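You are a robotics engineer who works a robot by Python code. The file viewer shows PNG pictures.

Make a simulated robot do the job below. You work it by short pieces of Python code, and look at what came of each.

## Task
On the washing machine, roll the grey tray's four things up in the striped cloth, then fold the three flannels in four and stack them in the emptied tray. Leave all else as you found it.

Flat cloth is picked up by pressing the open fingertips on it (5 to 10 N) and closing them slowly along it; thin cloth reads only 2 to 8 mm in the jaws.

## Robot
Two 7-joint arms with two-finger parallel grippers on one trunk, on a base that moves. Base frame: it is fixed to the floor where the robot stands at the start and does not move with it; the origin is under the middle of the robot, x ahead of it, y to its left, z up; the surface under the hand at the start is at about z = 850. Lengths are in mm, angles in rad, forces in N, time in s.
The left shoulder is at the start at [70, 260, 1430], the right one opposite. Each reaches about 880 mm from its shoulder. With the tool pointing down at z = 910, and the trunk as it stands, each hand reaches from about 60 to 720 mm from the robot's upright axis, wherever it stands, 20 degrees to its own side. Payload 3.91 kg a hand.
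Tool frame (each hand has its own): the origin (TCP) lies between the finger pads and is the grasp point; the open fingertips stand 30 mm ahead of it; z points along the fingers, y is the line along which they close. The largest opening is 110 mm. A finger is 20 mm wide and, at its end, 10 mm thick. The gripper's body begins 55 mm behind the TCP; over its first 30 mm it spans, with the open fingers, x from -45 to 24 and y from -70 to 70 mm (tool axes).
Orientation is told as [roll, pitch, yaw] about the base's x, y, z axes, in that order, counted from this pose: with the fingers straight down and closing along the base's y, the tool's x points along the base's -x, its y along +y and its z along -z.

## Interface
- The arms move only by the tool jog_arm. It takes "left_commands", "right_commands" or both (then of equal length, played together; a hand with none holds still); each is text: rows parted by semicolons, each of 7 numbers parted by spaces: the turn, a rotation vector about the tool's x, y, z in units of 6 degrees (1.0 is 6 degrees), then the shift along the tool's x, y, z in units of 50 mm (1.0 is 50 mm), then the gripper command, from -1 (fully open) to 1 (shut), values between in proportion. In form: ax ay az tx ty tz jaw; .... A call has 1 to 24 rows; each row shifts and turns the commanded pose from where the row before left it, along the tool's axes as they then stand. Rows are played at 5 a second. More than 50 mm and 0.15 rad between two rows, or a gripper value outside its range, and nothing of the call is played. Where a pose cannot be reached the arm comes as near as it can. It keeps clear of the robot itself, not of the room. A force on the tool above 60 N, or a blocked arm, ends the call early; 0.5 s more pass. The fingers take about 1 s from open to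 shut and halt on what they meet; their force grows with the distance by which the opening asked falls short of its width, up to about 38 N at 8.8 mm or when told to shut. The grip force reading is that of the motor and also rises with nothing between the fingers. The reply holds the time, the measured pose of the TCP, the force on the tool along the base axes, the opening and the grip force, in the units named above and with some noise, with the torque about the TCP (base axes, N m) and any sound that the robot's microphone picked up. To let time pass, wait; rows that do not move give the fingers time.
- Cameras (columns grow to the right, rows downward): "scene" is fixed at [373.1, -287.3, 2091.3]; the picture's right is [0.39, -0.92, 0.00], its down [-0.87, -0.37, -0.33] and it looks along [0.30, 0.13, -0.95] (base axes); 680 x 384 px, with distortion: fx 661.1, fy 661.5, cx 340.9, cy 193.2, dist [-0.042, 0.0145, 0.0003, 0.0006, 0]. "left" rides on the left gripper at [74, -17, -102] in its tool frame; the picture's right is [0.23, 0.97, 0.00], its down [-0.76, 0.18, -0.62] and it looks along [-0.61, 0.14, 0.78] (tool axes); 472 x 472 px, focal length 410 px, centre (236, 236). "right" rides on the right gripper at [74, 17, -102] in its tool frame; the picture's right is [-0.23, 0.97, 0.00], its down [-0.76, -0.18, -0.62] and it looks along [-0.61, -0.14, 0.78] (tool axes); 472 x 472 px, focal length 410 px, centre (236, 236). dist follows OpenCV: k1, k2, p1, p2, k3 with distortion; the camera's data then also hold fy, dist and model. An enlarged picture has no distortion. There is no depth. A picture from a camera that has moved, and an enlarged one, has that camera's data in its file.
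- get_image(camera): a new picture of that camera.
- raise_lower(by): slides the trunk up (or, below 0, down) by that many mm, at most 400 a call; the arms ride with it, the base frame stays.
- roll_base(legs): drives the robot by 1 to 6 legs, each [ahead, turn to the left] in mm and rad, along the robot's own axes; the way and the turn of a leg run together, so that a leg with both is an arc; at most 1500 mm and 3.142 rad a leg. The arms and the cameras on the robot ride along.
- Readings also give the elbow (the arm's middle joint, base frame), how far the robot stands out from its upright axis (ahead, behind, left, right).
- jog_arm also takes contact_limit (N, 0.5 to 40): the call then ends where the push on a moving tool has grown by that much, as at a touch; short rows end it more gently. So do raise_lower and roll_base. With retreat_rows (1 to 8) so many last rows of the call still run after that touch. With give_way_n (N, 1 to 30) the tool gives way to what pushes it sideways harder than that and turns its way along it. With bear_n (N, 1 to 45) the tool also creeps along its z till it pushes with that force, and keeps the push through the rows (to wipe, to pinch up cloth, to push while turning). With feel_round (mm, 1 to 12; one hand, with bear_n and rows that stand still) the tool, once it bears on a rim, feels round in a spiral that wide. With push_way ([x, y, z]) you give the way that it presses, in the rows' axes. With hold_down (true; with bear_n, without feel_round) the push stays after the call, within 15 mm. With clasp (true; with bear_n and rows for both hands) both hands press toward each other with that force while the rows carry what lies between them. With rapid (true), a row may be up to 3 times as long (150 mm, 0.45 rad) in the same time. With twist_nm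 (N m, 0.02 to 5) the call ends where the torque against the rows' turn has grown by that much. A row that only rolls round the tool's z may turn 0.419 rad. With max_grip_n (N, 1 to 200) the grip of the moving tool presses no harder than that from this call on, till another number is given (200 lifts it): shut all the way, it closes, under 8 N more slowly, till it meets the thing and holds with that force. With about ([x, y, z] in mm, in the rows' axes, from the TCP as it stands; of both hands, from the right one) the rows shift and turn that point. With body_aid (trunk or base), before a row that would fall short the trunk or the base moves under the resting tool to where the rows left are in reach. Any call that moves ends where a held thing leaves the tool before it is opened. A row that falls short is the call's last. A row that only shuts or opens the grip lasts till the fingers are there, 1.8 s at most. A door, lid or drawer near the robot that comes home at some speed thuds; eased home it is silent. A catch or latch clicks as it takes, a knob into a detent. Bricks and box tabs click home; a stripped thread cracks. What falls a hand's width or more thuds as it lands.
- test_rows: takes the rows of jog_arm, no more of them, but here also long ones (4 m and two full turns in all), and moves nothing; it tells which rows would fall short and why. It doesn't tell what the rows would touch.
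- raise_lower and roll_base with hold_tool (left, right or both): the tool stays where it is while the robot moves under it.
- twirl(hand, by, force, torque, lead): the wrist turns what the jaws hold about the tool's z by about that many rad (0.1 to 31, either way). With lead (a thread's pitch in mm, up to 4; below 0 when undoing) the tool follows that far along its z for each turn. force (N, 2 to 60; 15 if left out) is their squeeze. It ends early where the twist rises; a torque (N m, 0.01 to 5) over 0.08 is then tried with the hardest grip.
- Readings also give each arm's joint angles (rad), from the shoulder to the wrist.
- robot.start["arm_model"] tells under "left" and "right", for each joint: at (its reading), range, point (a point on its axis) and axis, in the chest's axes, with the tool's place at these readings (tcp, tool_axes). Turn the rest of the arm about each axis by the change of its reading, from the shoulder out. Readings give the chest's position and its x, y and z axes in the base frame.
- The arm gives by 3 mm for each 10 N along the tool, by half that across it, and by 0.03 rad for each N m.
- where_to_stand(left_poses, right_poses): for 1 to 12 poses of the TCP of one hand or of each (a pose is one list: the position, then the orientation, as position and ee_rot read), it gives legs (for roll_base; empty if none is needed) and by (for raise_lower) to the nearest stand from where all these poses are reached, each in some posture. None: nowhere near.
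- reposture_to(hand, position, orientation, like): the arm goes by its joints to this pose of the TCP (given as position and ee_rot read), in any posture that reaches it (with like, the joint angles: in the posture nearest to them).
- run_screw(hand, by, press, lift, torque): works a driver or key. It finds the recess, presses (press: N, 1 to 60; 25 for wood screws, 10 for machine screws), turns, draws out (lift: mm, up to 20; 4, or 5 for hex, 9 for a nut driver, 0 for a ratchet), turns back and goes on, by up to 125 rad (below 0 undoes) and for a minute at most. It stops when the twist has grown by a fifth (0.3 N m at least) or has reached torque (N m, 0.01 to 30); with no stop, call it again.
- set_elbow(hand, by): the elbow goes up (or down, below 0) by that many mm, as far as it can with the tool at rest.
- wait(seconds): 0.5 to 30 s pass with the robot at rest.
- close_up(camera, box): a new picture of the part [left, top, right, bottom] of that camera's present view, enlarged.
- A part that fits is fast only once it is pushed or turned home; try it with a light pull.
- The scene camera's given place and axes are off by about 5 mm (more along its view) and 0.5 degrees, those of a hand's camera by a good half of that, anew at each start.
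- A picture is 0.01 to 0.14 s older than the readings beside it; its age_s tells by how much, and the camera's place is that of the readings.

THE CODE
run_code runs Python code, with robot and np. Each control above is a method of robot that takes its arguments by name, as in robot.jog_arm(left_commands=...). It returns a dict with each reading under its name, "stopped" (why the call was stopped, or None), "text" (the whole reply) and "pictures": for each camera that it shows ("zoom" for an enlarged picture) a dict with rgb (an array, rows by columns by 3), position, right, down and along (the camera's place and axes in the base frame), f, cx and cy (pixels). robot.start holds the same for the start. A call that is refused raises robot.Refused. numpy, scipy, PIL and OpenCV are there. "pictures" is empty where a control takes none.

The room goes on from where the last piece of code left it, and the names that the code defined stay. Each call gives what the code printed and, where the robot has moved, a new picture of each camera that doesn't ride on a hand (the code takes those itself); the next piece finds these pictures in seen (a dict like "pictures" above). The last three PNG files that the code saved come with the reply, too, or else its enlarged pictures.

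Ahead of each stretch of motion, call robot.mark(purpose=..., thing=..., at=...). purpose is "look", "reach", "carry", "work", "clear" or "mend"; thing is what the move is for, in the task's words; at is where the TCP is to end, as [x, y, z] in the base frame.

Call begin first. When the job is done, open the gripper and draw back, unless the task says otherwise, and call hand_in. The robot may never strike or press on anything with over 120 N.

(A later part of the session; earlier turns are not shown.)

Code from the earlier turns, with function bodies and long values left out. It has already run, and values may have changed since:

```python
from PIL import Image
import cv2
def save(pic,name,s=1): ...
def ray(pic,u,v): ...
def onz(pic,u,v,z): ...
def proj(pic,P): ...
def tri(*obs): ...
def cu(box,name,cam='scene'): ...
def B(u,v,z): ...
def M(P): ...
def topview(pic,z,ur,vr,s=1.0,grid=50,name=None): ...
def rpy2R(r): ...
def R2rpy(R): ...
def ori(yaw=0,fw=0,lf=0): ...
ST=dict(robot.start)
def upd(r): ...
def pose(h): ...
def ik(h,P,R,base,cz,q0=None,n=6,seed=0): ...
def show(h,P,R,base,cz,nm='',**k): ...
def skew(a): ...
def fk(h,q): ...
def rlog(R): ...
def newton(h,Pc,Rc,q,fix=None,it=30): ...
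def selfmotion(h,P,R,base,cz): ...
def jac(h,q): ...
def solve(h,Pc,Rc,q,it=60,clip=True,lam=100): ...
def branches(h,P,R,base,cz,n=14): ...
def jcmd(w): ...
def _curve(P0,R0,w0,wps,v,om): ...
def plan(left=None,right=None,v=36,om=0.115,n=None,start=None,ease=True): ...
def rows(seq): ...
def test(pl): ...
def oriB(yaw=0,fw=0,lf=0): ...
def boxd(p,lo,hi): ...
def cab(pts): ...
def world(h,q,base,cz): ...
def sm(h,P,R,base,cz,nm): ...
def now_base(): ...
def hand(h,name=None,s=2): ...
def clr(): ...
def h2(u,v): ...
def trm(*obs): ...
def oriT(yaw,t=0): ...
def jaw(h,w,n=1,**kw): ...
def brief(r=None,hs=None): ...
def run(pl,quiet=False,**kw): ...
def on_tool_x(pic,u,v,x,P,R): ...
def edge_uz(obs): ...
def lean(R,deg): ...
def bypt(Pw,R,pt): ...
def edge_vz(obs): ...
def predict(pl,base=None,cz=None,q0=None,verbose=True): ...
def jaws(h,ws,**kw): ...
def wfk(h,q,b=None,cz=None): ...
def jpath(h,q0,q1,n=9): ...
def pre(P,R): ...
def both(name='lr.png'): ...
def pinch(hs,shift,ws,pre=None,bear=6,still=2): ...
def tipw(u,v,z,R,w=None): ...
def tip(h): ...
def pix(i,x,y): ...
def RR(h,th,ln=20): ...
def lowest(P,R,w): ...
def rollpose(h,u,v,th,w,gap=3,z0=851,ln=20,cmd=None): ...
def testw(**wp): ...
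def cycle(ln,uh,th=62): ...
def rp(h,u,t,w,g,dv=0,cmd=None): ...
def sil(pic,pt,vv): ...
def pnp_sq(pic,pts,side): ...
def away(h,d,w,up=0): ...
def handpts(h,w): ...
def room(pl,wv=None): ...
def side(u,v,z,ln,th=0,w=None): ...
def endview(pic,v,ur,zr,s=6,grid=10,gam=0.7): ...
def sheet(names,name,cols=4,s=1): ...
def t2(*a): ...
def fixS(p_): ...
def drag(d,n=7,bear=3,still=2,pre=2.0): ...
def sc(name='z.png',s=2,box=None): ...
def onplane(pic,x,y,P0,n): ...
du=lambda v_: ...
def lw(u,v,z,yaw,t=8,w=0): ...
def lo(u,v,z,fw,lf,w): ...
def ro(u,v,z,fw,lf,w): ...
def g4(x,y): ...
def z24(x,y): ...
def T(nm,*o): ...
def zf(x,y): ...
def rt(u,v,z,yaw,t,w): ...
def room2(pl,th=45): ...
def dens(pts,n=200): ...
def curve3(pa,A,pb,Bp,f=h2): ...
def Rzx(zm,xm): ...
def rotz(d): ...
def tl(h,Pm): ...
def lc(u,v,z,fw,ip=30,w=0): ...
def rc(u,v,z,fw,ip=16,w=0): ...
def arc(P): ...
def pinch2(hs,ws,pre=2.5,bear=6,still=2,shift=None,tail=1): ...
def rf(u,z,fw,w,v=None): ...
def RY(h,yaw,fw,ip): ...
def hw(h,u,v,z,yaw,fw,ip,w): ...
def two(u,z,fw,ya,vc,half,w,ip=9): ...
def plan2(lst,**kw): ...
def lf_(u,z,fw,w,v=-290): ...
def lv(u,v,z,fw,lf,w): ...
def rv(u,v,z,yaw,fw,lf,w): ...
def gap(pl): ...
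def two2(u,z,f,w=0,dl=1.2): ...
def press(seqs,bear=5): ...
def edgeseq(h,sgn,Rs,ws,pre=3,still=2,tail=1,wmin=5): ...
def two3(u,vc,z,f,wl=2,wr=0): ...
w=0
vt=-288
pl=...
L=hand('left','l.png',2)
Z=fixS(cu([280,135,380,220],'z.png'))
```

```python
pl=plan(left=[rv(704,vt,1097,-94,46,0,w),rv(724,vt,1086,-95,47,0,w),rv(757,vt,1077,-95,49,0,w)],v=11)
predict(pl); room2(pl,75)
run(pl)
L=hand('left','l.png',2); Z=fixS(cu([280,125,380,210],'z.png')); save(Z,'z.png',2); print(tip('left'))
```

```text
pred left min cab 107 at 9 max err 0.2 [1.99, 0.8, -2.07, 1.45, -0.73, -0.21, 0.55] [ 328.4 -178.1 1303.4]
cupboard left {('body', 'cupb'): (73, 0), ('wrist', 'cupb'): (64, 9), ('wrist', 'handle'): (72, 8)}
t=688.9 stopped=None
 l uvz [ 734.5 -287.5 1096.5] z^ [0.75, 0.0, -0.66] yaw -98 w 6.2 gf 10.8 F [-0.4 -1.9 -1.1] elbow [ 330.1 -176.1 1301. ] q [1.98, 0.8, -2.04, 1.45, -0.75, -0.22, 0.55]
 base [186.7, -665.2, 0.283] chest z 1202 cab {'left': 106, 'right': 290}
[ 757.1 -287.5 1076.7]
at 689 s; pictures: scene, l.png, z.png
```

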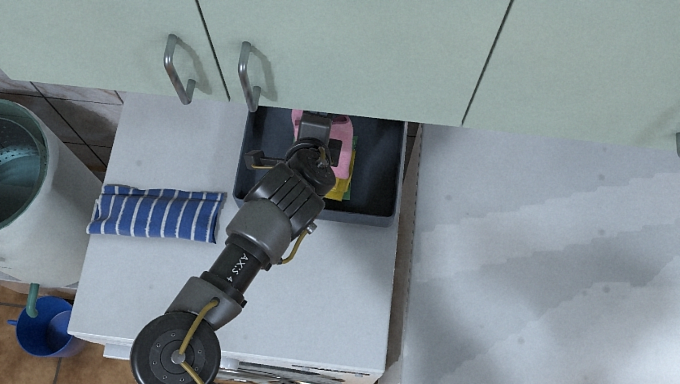

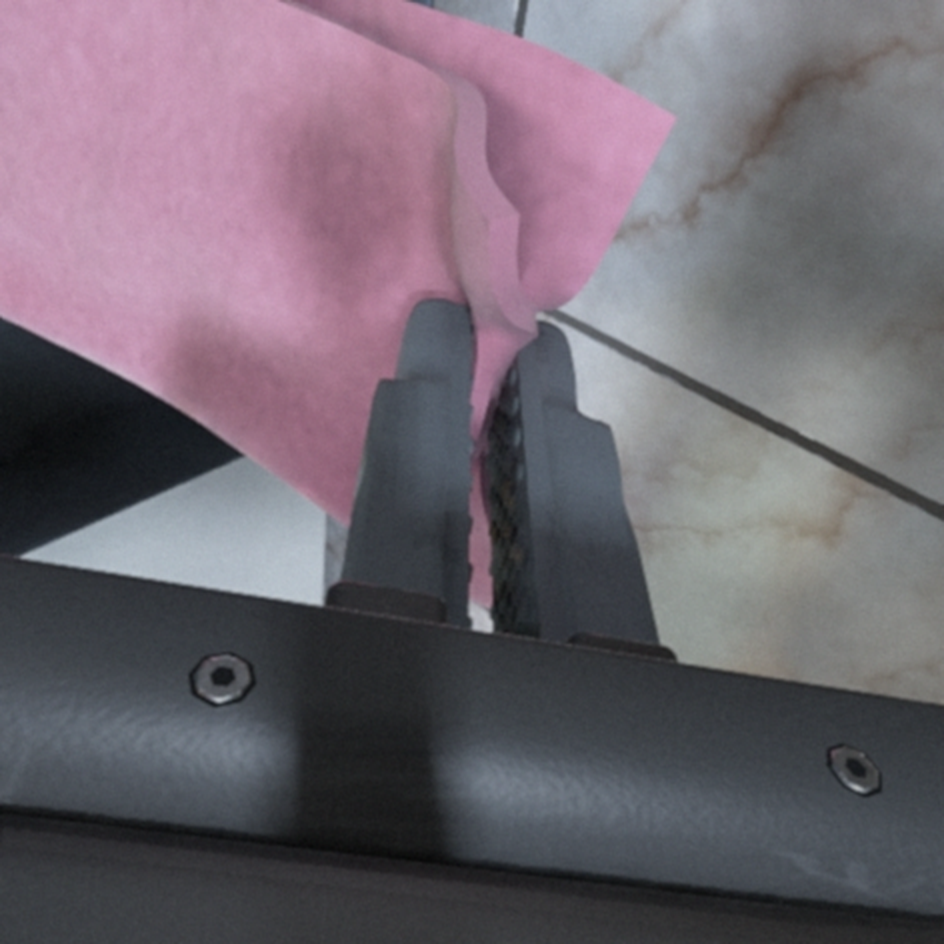

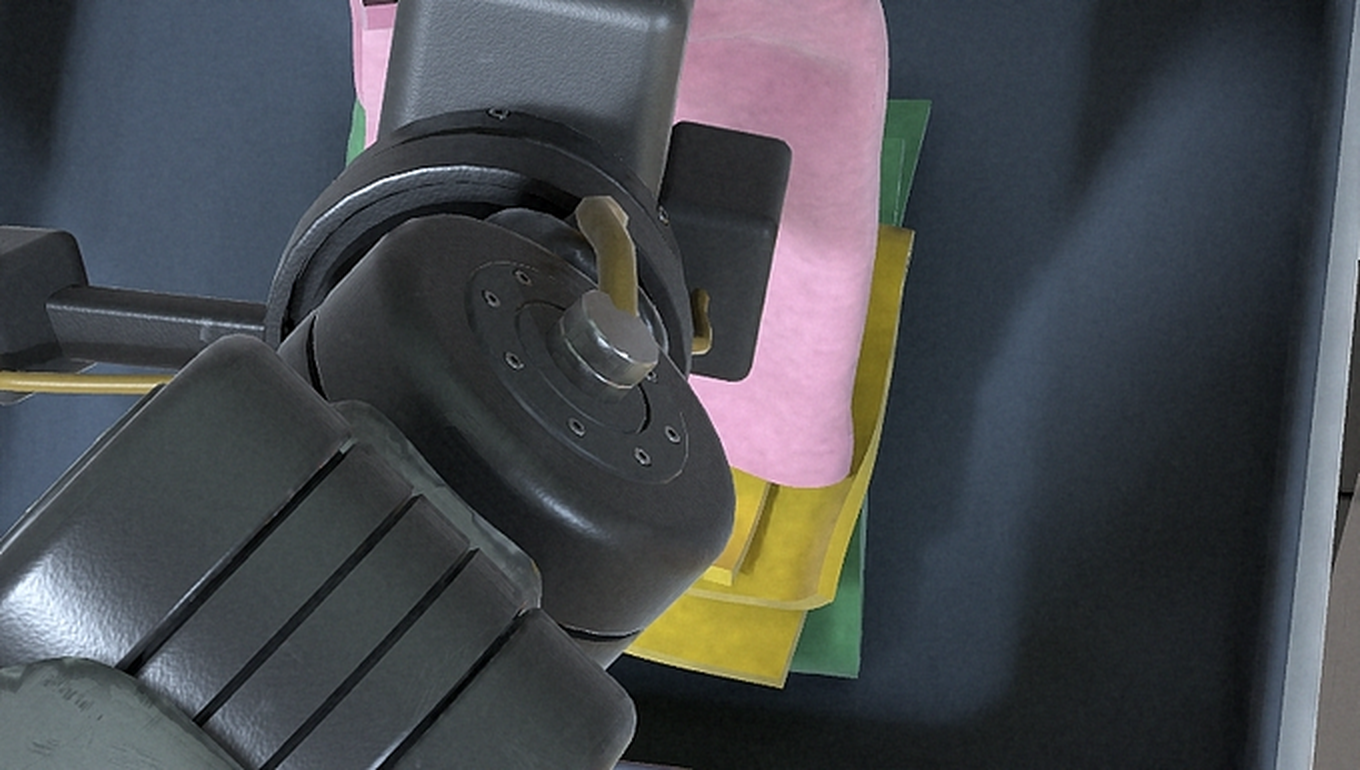

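```python
print(np.round(M(onz(Z,*h2(825,487),900)),1),np.round(M(onz(Z,*h2(737,470),902)),1))
pl=plan(left=[rv(730,vt,1100,-95,48,0,w),rv(700,vt,1100,-95,46,0,w)],v=14)
robot.mark(purpose='mend',thing='pink flannel',at=pl['left'][-1][0].tolist())
room2(pl,75); run(pl,quiet=True)
pl=plan(left=[rv(712,vt,1084,-95,46,0,w),rv(728,vt,1077,-95,47,0,w),rv(748,vt,1070,-95,48,0,w)],v=10)
robot.mark(purpose='work',thing='pink flannel',at=lf_(738,935,26,w)[0].tolist())
run(pl)
L=hand('left','l.png',2); Z=fixS(cu([280,125,380,210],'z.png')); save(Z,'z.png',2); print(tip('left'))
```

```text
[ 724.6 -340.4  900. ] [ 725.5 -321.5  902. ]
cupboard left {('wrist', 'cupb'): (58, 2), ('wrist', 'handle'): (62, 3)}
t=692.9 stopped=None
 l uvz [ 726.1 -288.2 1090. ] z^ [0.74, -0.0, -0.67] yaw -98 w 6.2 gf 10.3 F [-0.3 -1.7 -1.5] elbow [ 325.7 -172.7 1302. ] q [1.99, 0.81, -2.07, 1.48, -0.74, -0.22, 0.56]
 base [186.7, -665.2, 0.283] chest z 1201 cab {'left': 113, 'right': 290}
[ 748.4 -288.3 1069.9]
at 693 s; pictures: scene, l.png, z.png
```

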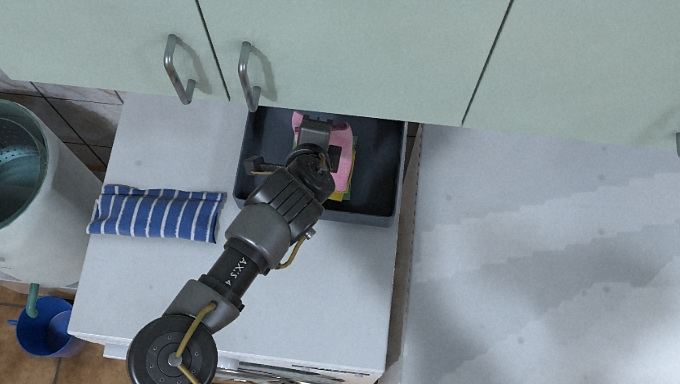

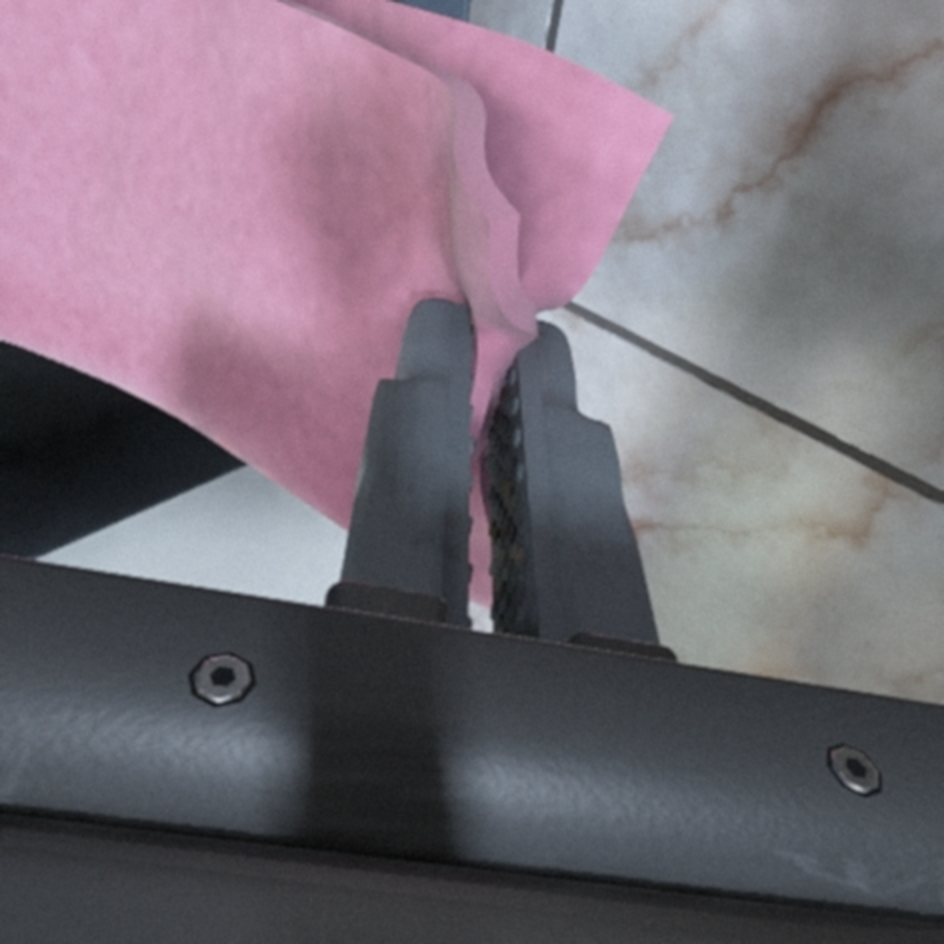

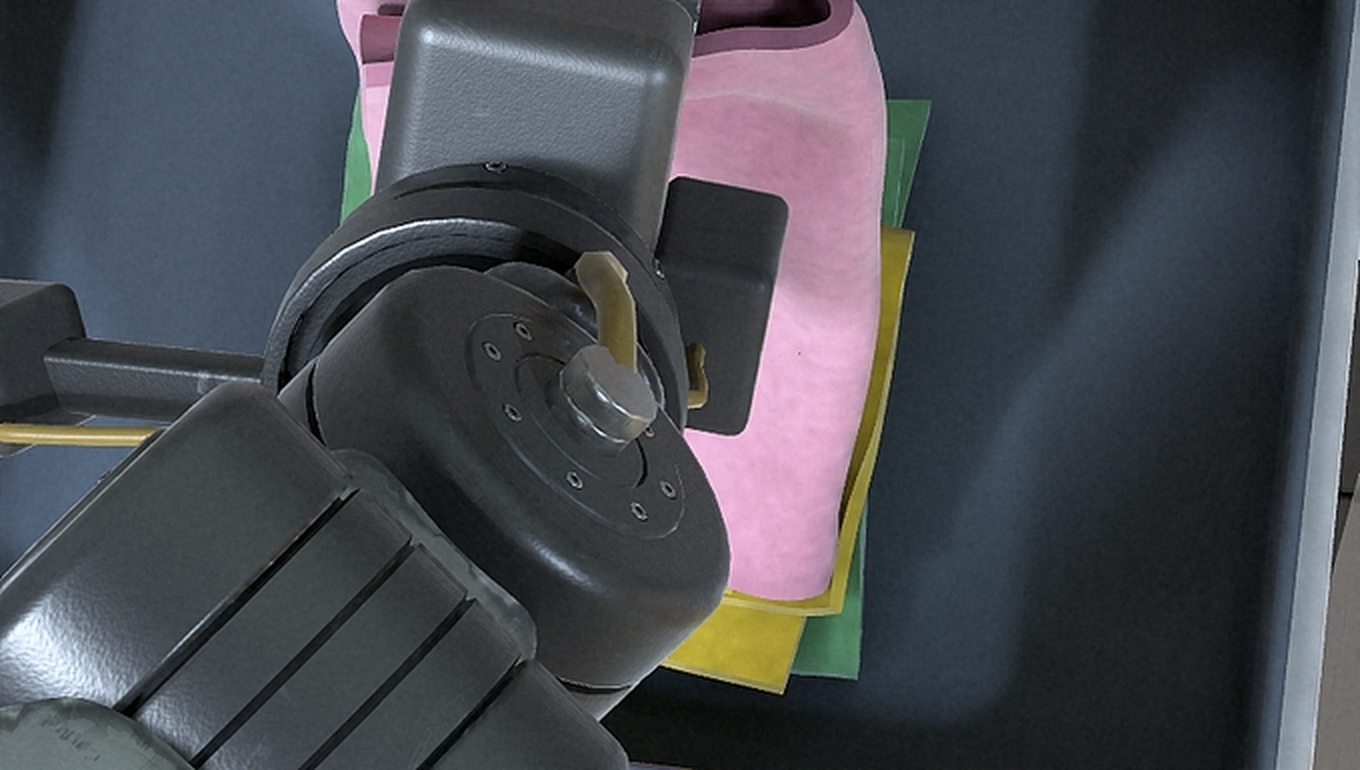

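```python
pl=plan(left=[rv(779,vt,1038,-95,47,0,w),rv(802,vt-2,1005,-95,46,0,w),rv(813,vt-3,985,-95,43,0,w),rv(794,vt-2,976,-95,38,0,w),rv(768,vt,966,-95,31,0,w)],v=15)
predict(pl); room(pl); room2(pl,70)
run(pl)
L=hand('left','l.png',2); Z=fixS(cu([280,120,380,205],'z.png')); save(Z,'z.png',2); print(tip('left'))
```

```text
pred left min cab 105 at 12 max err 0.3 [1.81, 0.59, -2.12, 1.05, -0.82, 0.11, 0.49] [ 387.4 -242.8 1264. ]
room left {}
cupboard left {('wrist', 'cupb'): (69, 2)}
t=695.7 stopped=None
 l uvz [ 752.4 -287.7  992.2] z^ [0.52, 0.0, -0.85] yaw -96 w 6.2 gf 10.6 F [-0.4 -1.2 -0.6] elbow [ 387.3 -240.6 1265. ] q [1.82, 0.58, -2.13, 1.06, -0.82, 0.1, 0.5]
 base [186.7, -665.2, 0.283] chest z 1200 cab {'left': 105, 'right': 290}
[ 768.  -287.6  966.6]
at 696 s; pictures: scene, l.png, z.png
```

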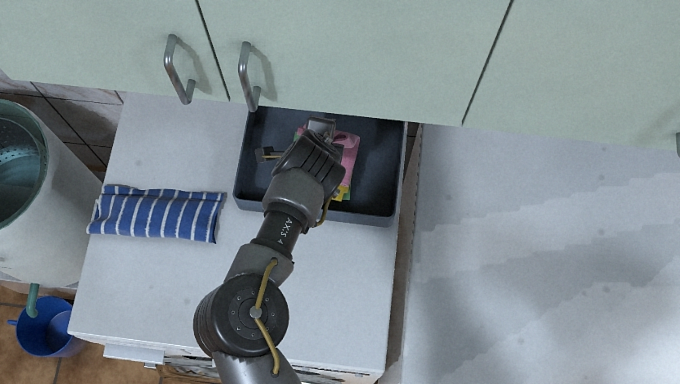

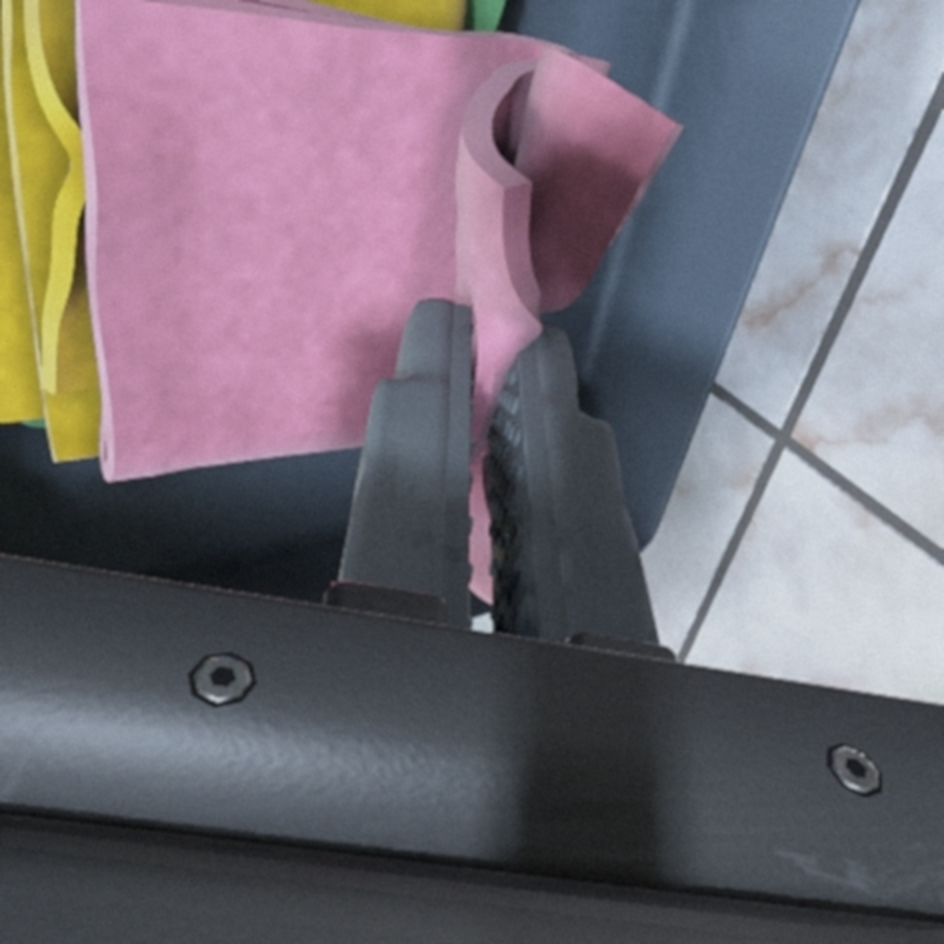

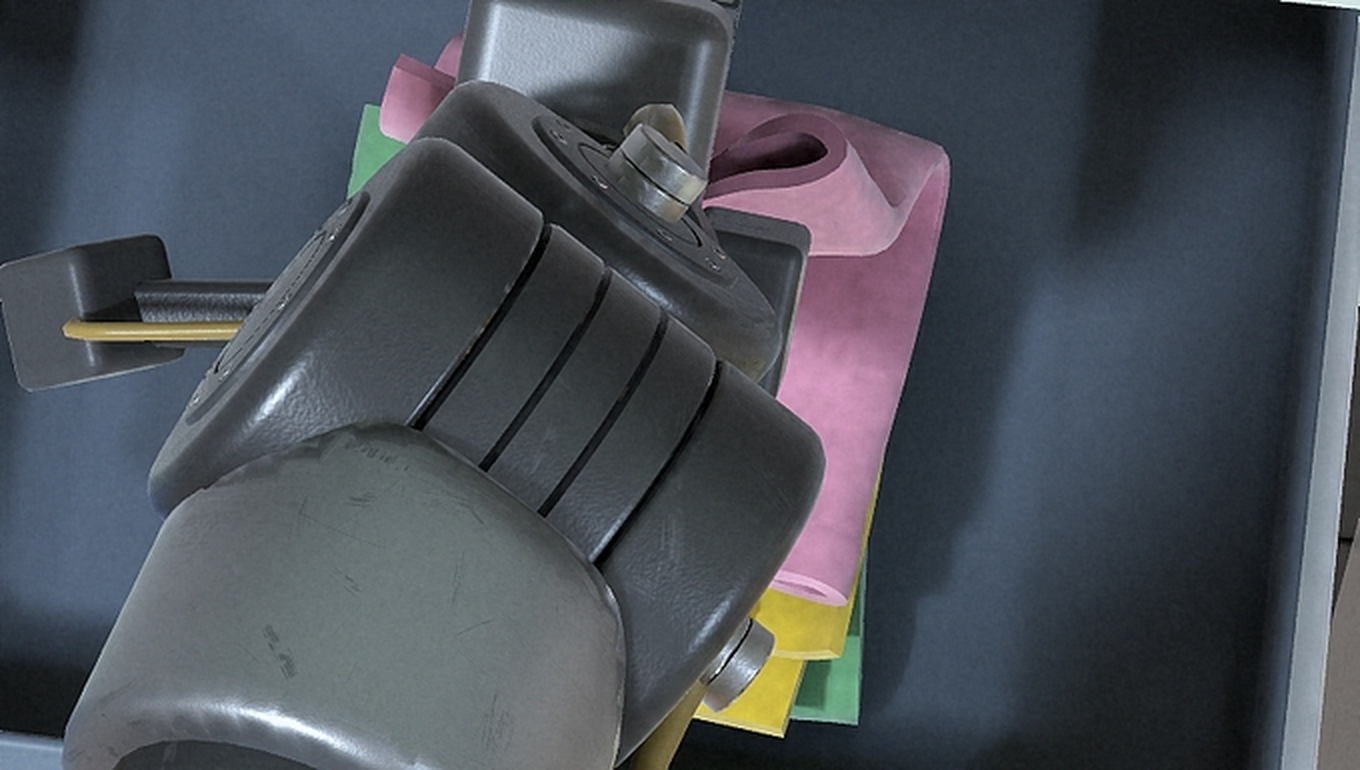

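```python
T('low spine corner',(L,*h2(110,481)),(Z,*h2(845,603)))
print('low edge',[np.round(M(onz(L,*h2(x,y),z)),1).tolist() for x,y,z in[(98,350,912),(88,180,918),(78,5,916)]])
print('left edge',[np.round(M(onz(L,*h2(x,y),z)),1).tolist() for x,y,z in[(250,8,912),(430,32,912)]])
print('fold',[np.round(M(onz(Z,*h2(x,y),z)),1).tolist() for x,y,z in[(947,155,920),(460,37,920)]])
T('far top corner',(L,*h2(683,126)),(Z,*h2(402,55)))
print([np.round(M(onz(Z,*h2(840,135),z)),1).tolist() for z in(970,985)],[np.round(M(onz(Z,*h2(900,230),z)),1).tolist() for z in(955,965)])
```

```text
low spine corner [ 708.4 -347.1  907.8] [1.9 1.9]
low edge [[711.7, -309.8, 912.0], [713.8, -272.1, 918.0], [716.6, -244.8, 916.0]]
left edge [[746.2, -245.0, 912.0], [783.8, -247.9, 912.0]]
fold [[805.5, -356.9, 920.0], [820.5, -250.1, 920.0]]
far top corner [ 787.2 -245.3  982.7] [0.9 0.9]
[[785.2, -335.8, 970.0], [778.5, -336.5, 985.0]] [[772.1, -349.9, 955.0], [767.9, -350.2, 965.0]]
at 696 s; pictures: none, as the robot has not moved
```

```python
pl=plan(left=[rv(753,-287,953,-95,28,0,w),rv(737,-286,933,-95,26,0,w)],v=12)
predict(pl); room(pl); room2(pl,70)
run(pl)
L=hand('left','l.png',2); Z=fixS(cu([280,120,380,205],'z.png')); save(Z,'z.png',2); print(tip('left'))
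```

```text
pred left min cab 106 at 0 max err 0.1 [1.79, 0.61, -2.14, 1.11, -0.85, 0.11, 0.51] [ 383.4 -233.8 1255.7]
room left {}
cupboard left {}
t=697.3 stopped=None
 l uvz [ 723.5 -285.6  959.9] z^ [0.44, -0.01, -0.9] yaw -95 w 6.2 gf 10.8 F [-0.2 -1.  -0.2] elbow [ 382.8 -231.  1254. ] q [1.79, 0.61, -2.12, 1.12, -0.86, 0.11, 0.51]
 base [186.7, -665.2, 0.283] chest z 1200 cab {'left': 127, 'right': 290}
[ 736.7 -285.8  932.9]
at 697 s; pictures: scene, l.png, z.png
```

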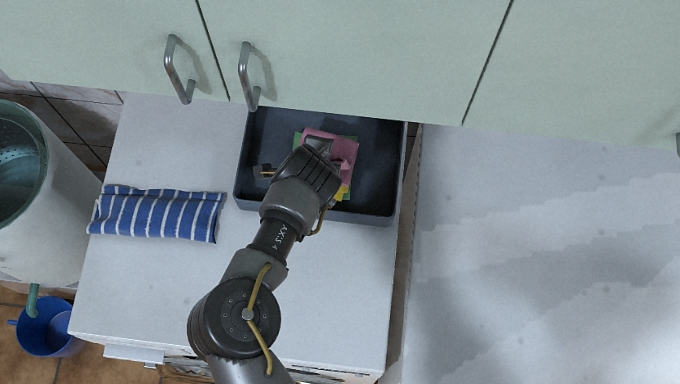

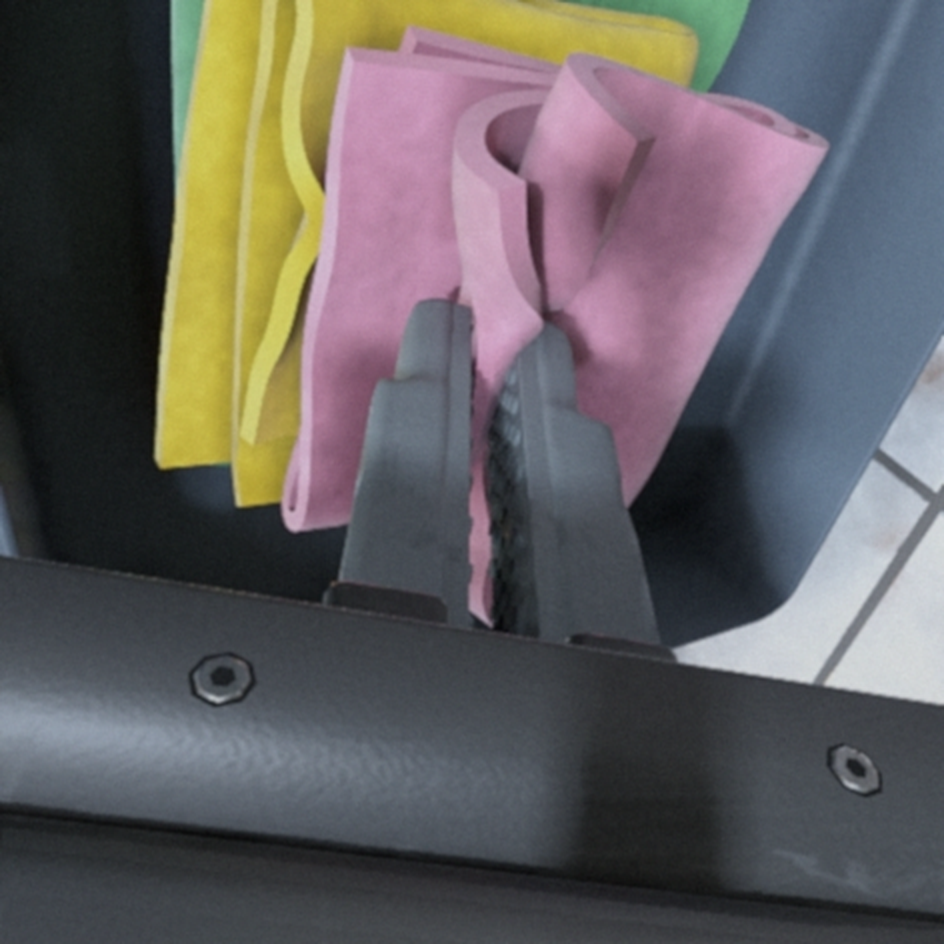

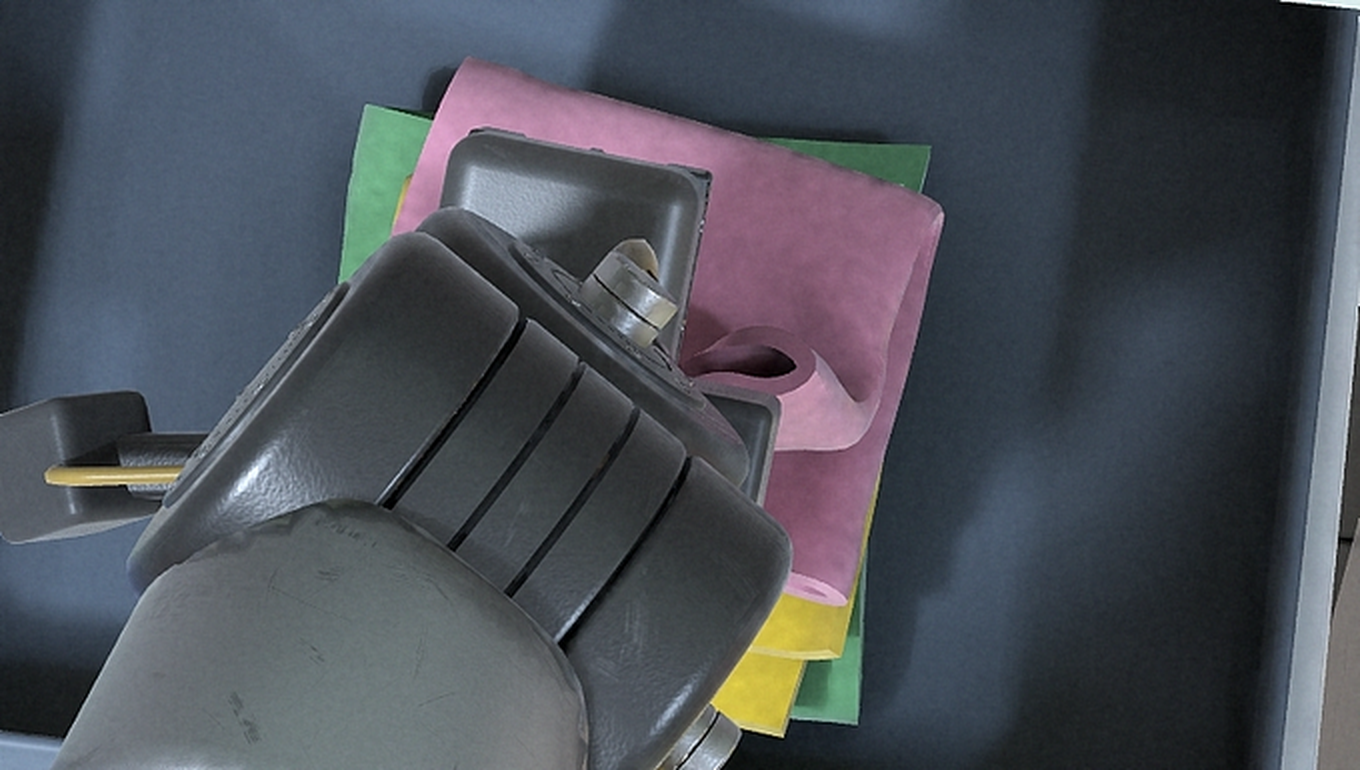

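```python
pl=plan(left=[rv(720,-285,935,-95,21,0,26),rv(702,-283,939,-95,17,0,26),rv(684,-283,965,-95,19,0,30),rv(668,-285,990,-95,24,0,36)],v=14,start={'left':(*pose('left'),24)})
predict(pl); room(pl); room2(pl,70)
robot.mark(purpose='clear',thing='pink flannel',at=pl['left'][-1][0].tolist())
jaw('left',24,max_grip_n=200)
run(pl)
L=hand('left','l.png',2); Z=fixS(cu([280,120,380,205],'z.png')); save(Z,'z.png',2); print(tip('left'))
```

```text
pred left min cab 102 at 5 max err 0.1 [1.97, 0.77, -2.1, 1.46, -1.03, 0.04, 0.62] [ 337.2 -186.3 1298.2]
room left {}
cupboard left {}
t=700.1 stopped=None
 l uvz [ 655.6 -285.1 1017.5] z^ [0.4, 0.0, -0.91] yaw -95 w 36.3 gf 0.1 F [-0.3 -1.2 -0.6] elbow [ 338.6 -185.8 1301. ] q [1.97, 0.76, -2.11, 1.46, -1.02, 0.04, 0.63]
 base [186.7, -665.2, 0.283] chest z 1202 cab {'left': 118, 'right': 290}
[ 667.7 -285.   990.1]
at 700 s; pictures: scene, l.png, z.png
```

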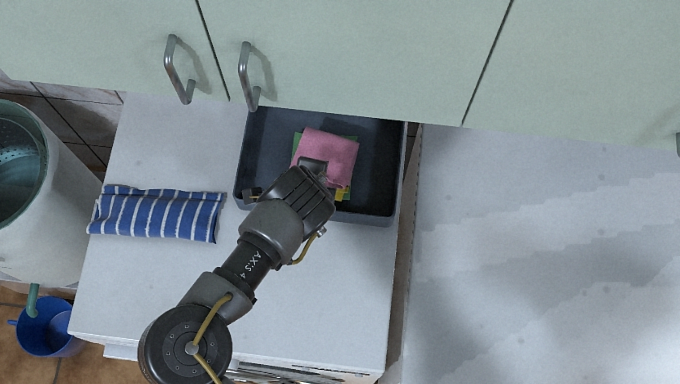

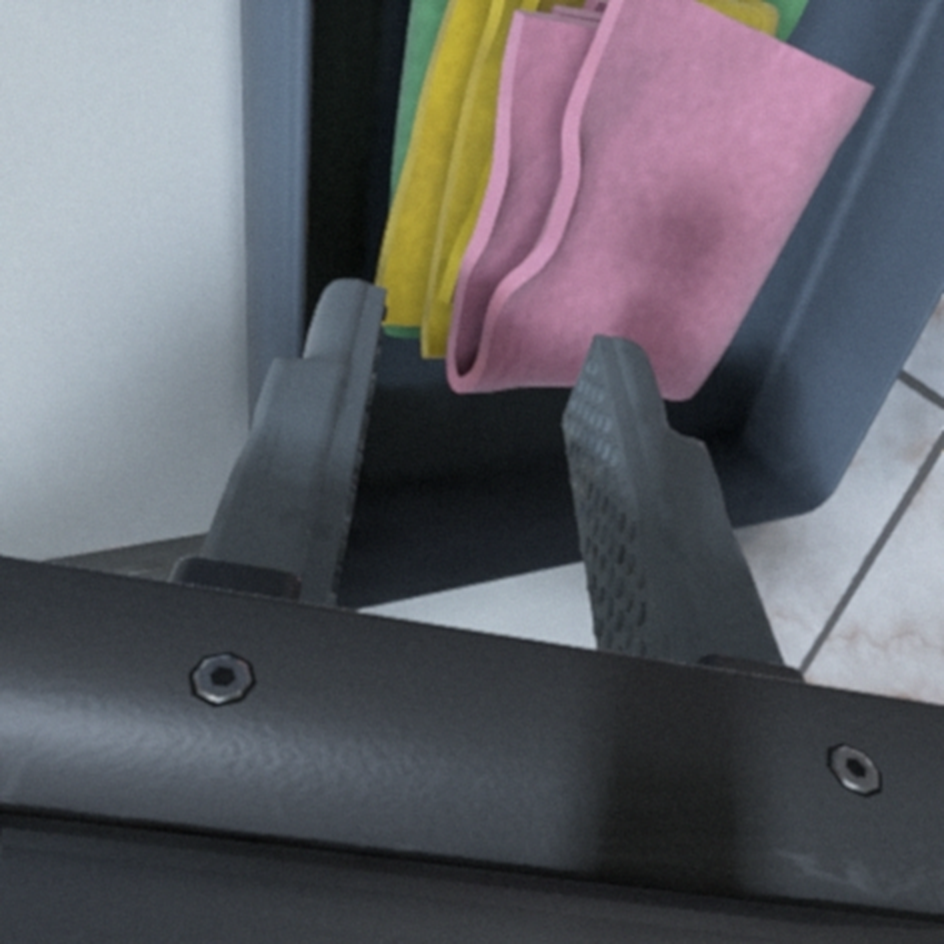

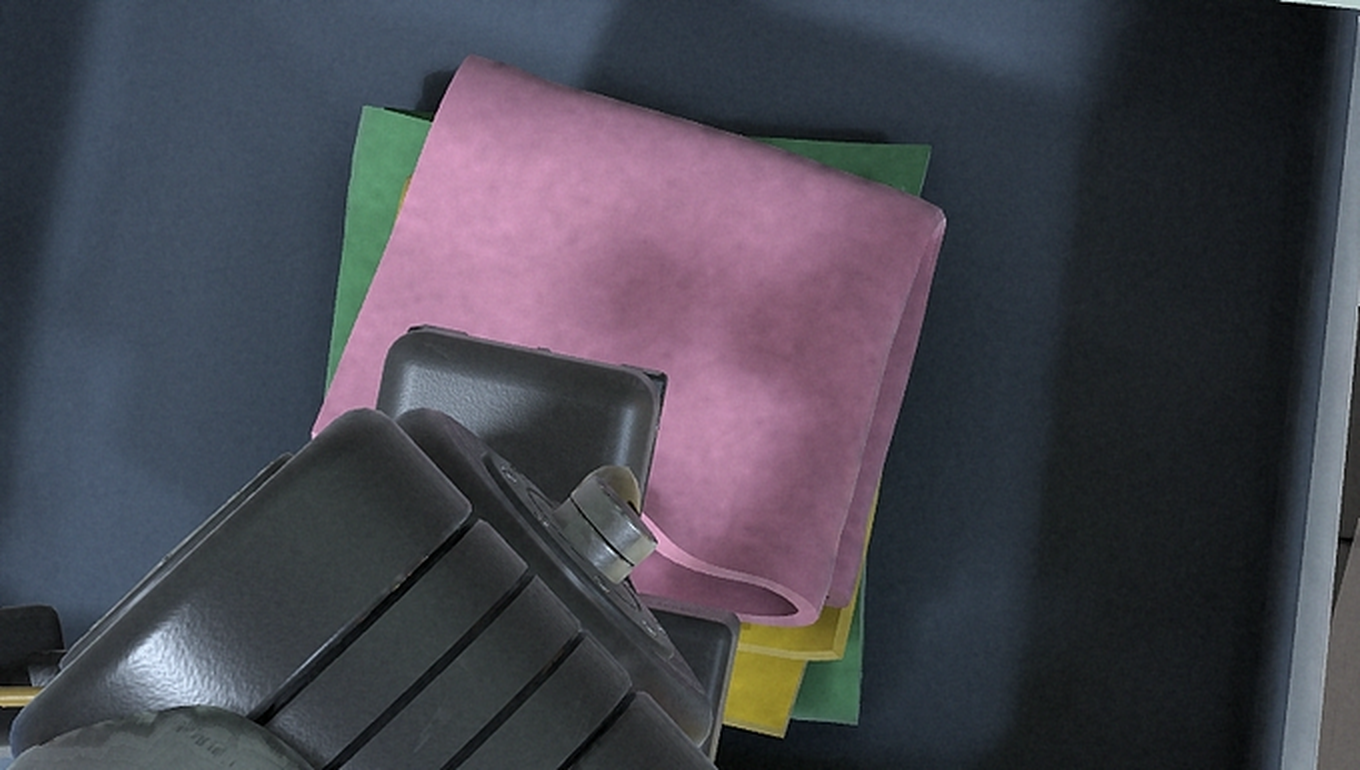

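```python
LP2,ZP2=L,Z
pl=plan(left=[rv(560,-330,1010,-93,20,0,60),rv(420,-430,1010,-90,12,-6,80)],v=36)
predict(pl); room(pl); test(pl)
robot.mark(purpose='clear',thing='stack of flannels',at=pl['left'][-1][0].tolist())
run(pl)
Z=fixS(cu([280,120,380,205],'z.png')); save(Z,'z.png',2)
ZR=fixS(cu([70,160,250,265],'zr.png')); save(ZR,'zr.png',2)
```

```text
pred left min cab 118 at 0 max err 0.0 [2.15, 0.81, -1.96, 2.42, -1.2, 0.08, 1.6] [ 304.6 -175.7 1347.5]
room left {}
TEST (10 rows): every row is in reach
t=702.5 stopped=None
 l uvz [ 413.7 -427.3 1039.2] z^ [0.21, -0.1, -0.97] yaw -89 w 78.4 gf 0.1 F [-0.3 -0.7  0. ] elbow [ 306.6 -177.6 1350. ] q [2.16, 0.8, -1.97, 2.42, -1.2, 0.08, 1.62]
 base [186.7, -665.2, 0.283] chest z 1201 cab {'left': 290, 'right': 290}
at 703 s; pictures: scene, z.png, zr.png
```

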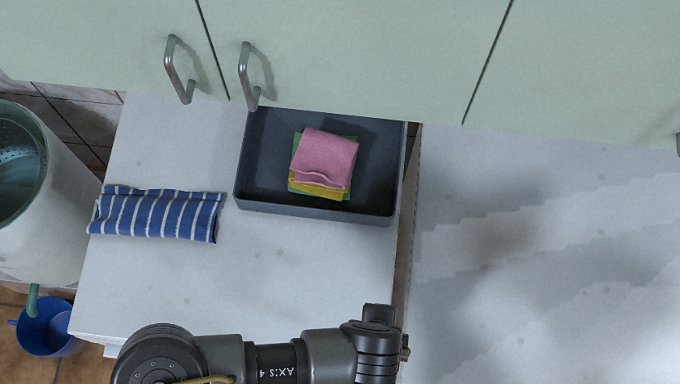

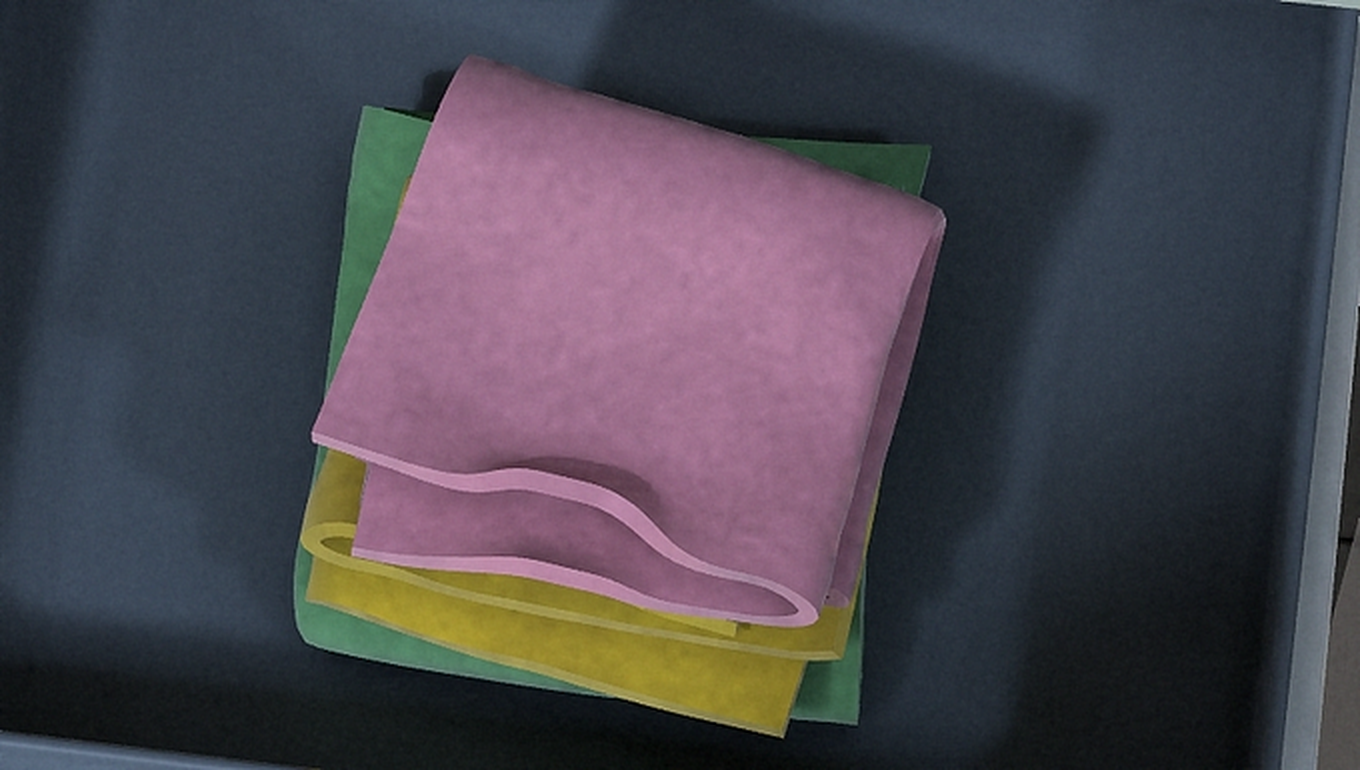

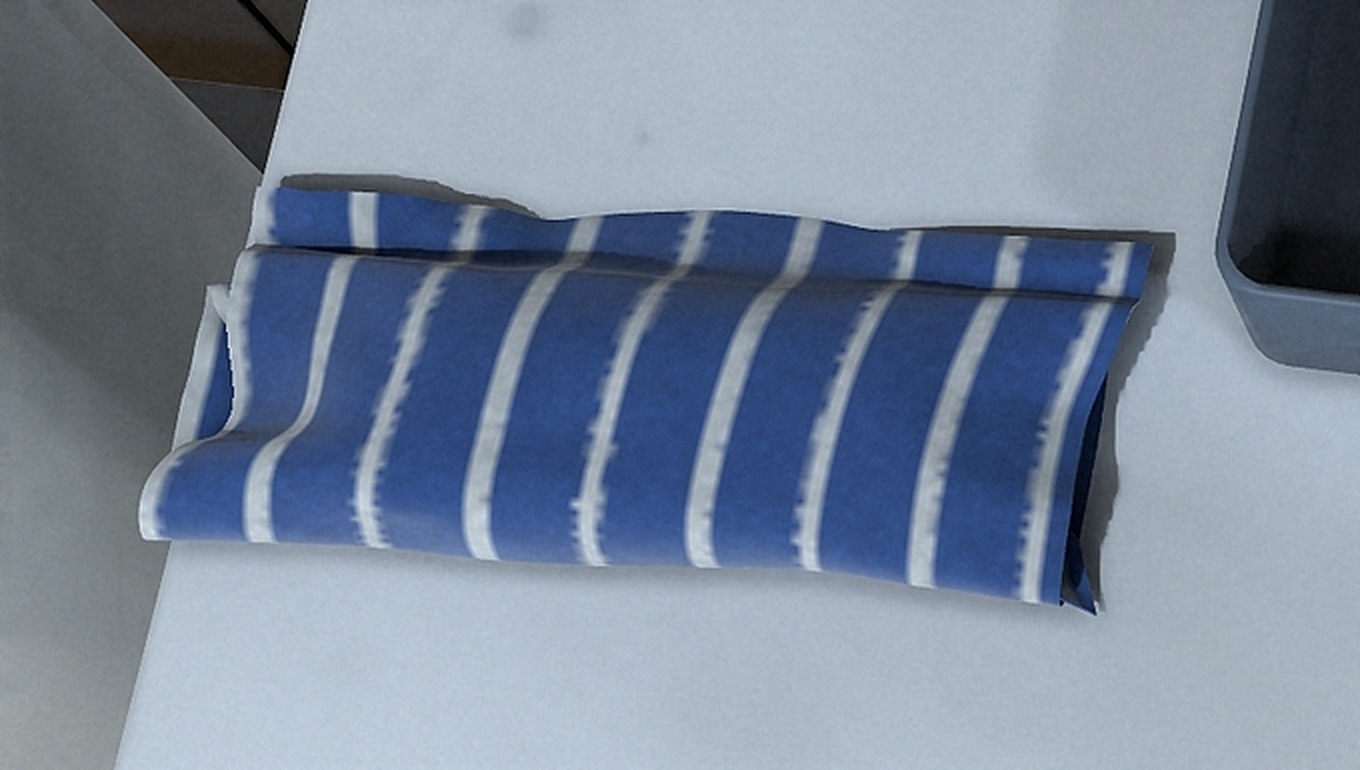

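```python
T('pink top corner row',(LP2,*h2(455,385)),(Z,*h2(815,618)))
T('pink fold L',(LP2,*h2(872,88)),(Z,*h2(470,57)))
for nm,x,y,z in[('top',313,437,932),('2nd',353,553,922)]: print(nm,np.round(M(onz(Z,*h2(x,y),z)),1))
r=upd(robot.wait(seconds=5)); brief(r)
Zb=fixS(cu([280,120,380,205],'zb.png')); ZRb=fixS(cu([70,160,250,265],'zrb.png'))
def shift(a,b):
    g=lambda p:cv2.cvtColor(np.asarray(p['rgb']).astype(np.uint8),cv2.COLOR_RGB2GRAY)
    f=cv2.calcOpticalFlowFarneback(g(a),g(b),None,0.5,3,25,3,5,1.2,0); e=cv2.Canny(g(a),60,120)>0
    m=np.linalg.norm(f,axis=2)[e]; return np.round([m.mean(),np.percentile(m,99)],2)
print('stack px',shift(Z,Zb),'roll px',shift(ZR,ZRb))
S0=robot.start['pictures']['scene']; S1=robot.get_image(camera='scene')['pictures']['scene']
Image.fromarray(np.vstack([S0['rgb'],S1['rgb']]).astype(np.uint8)).resize((1360,1536),Image.LANCZOS).save('cmp.png')
```

```text
pink top corner row [ 698.5 -341.   923.1] [1.4 1.4]
pink fold L [ 812.2 -253.2  929.4] [0.7 0.7]
top [ 721.1 -233.5  932. ]
2nd [ 700.3 -244.2  922. ]
t=707.5 stopped=None
 l uvz [ 414.  -427.2 1039.4] z^ [0.21, -0.1, -0.97] yaw -89 w 78.4 gf 0.0 F [-0.2 -0.7 -0.1] elbow [ 305.7 -177.3 1350. ] q [2.16, 0.8, -1.97, 2.42, -1.2, 0.08, 1.61]
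 base [186.7, -665.2, 0.283] chest z 1201 cab {'left': 290, 'right': 290}
stack px [0.2 1. ] roll px [0.1 0.5]
at 708 s; pictures: scene, zb.png, zrb.png, cmp.png
```

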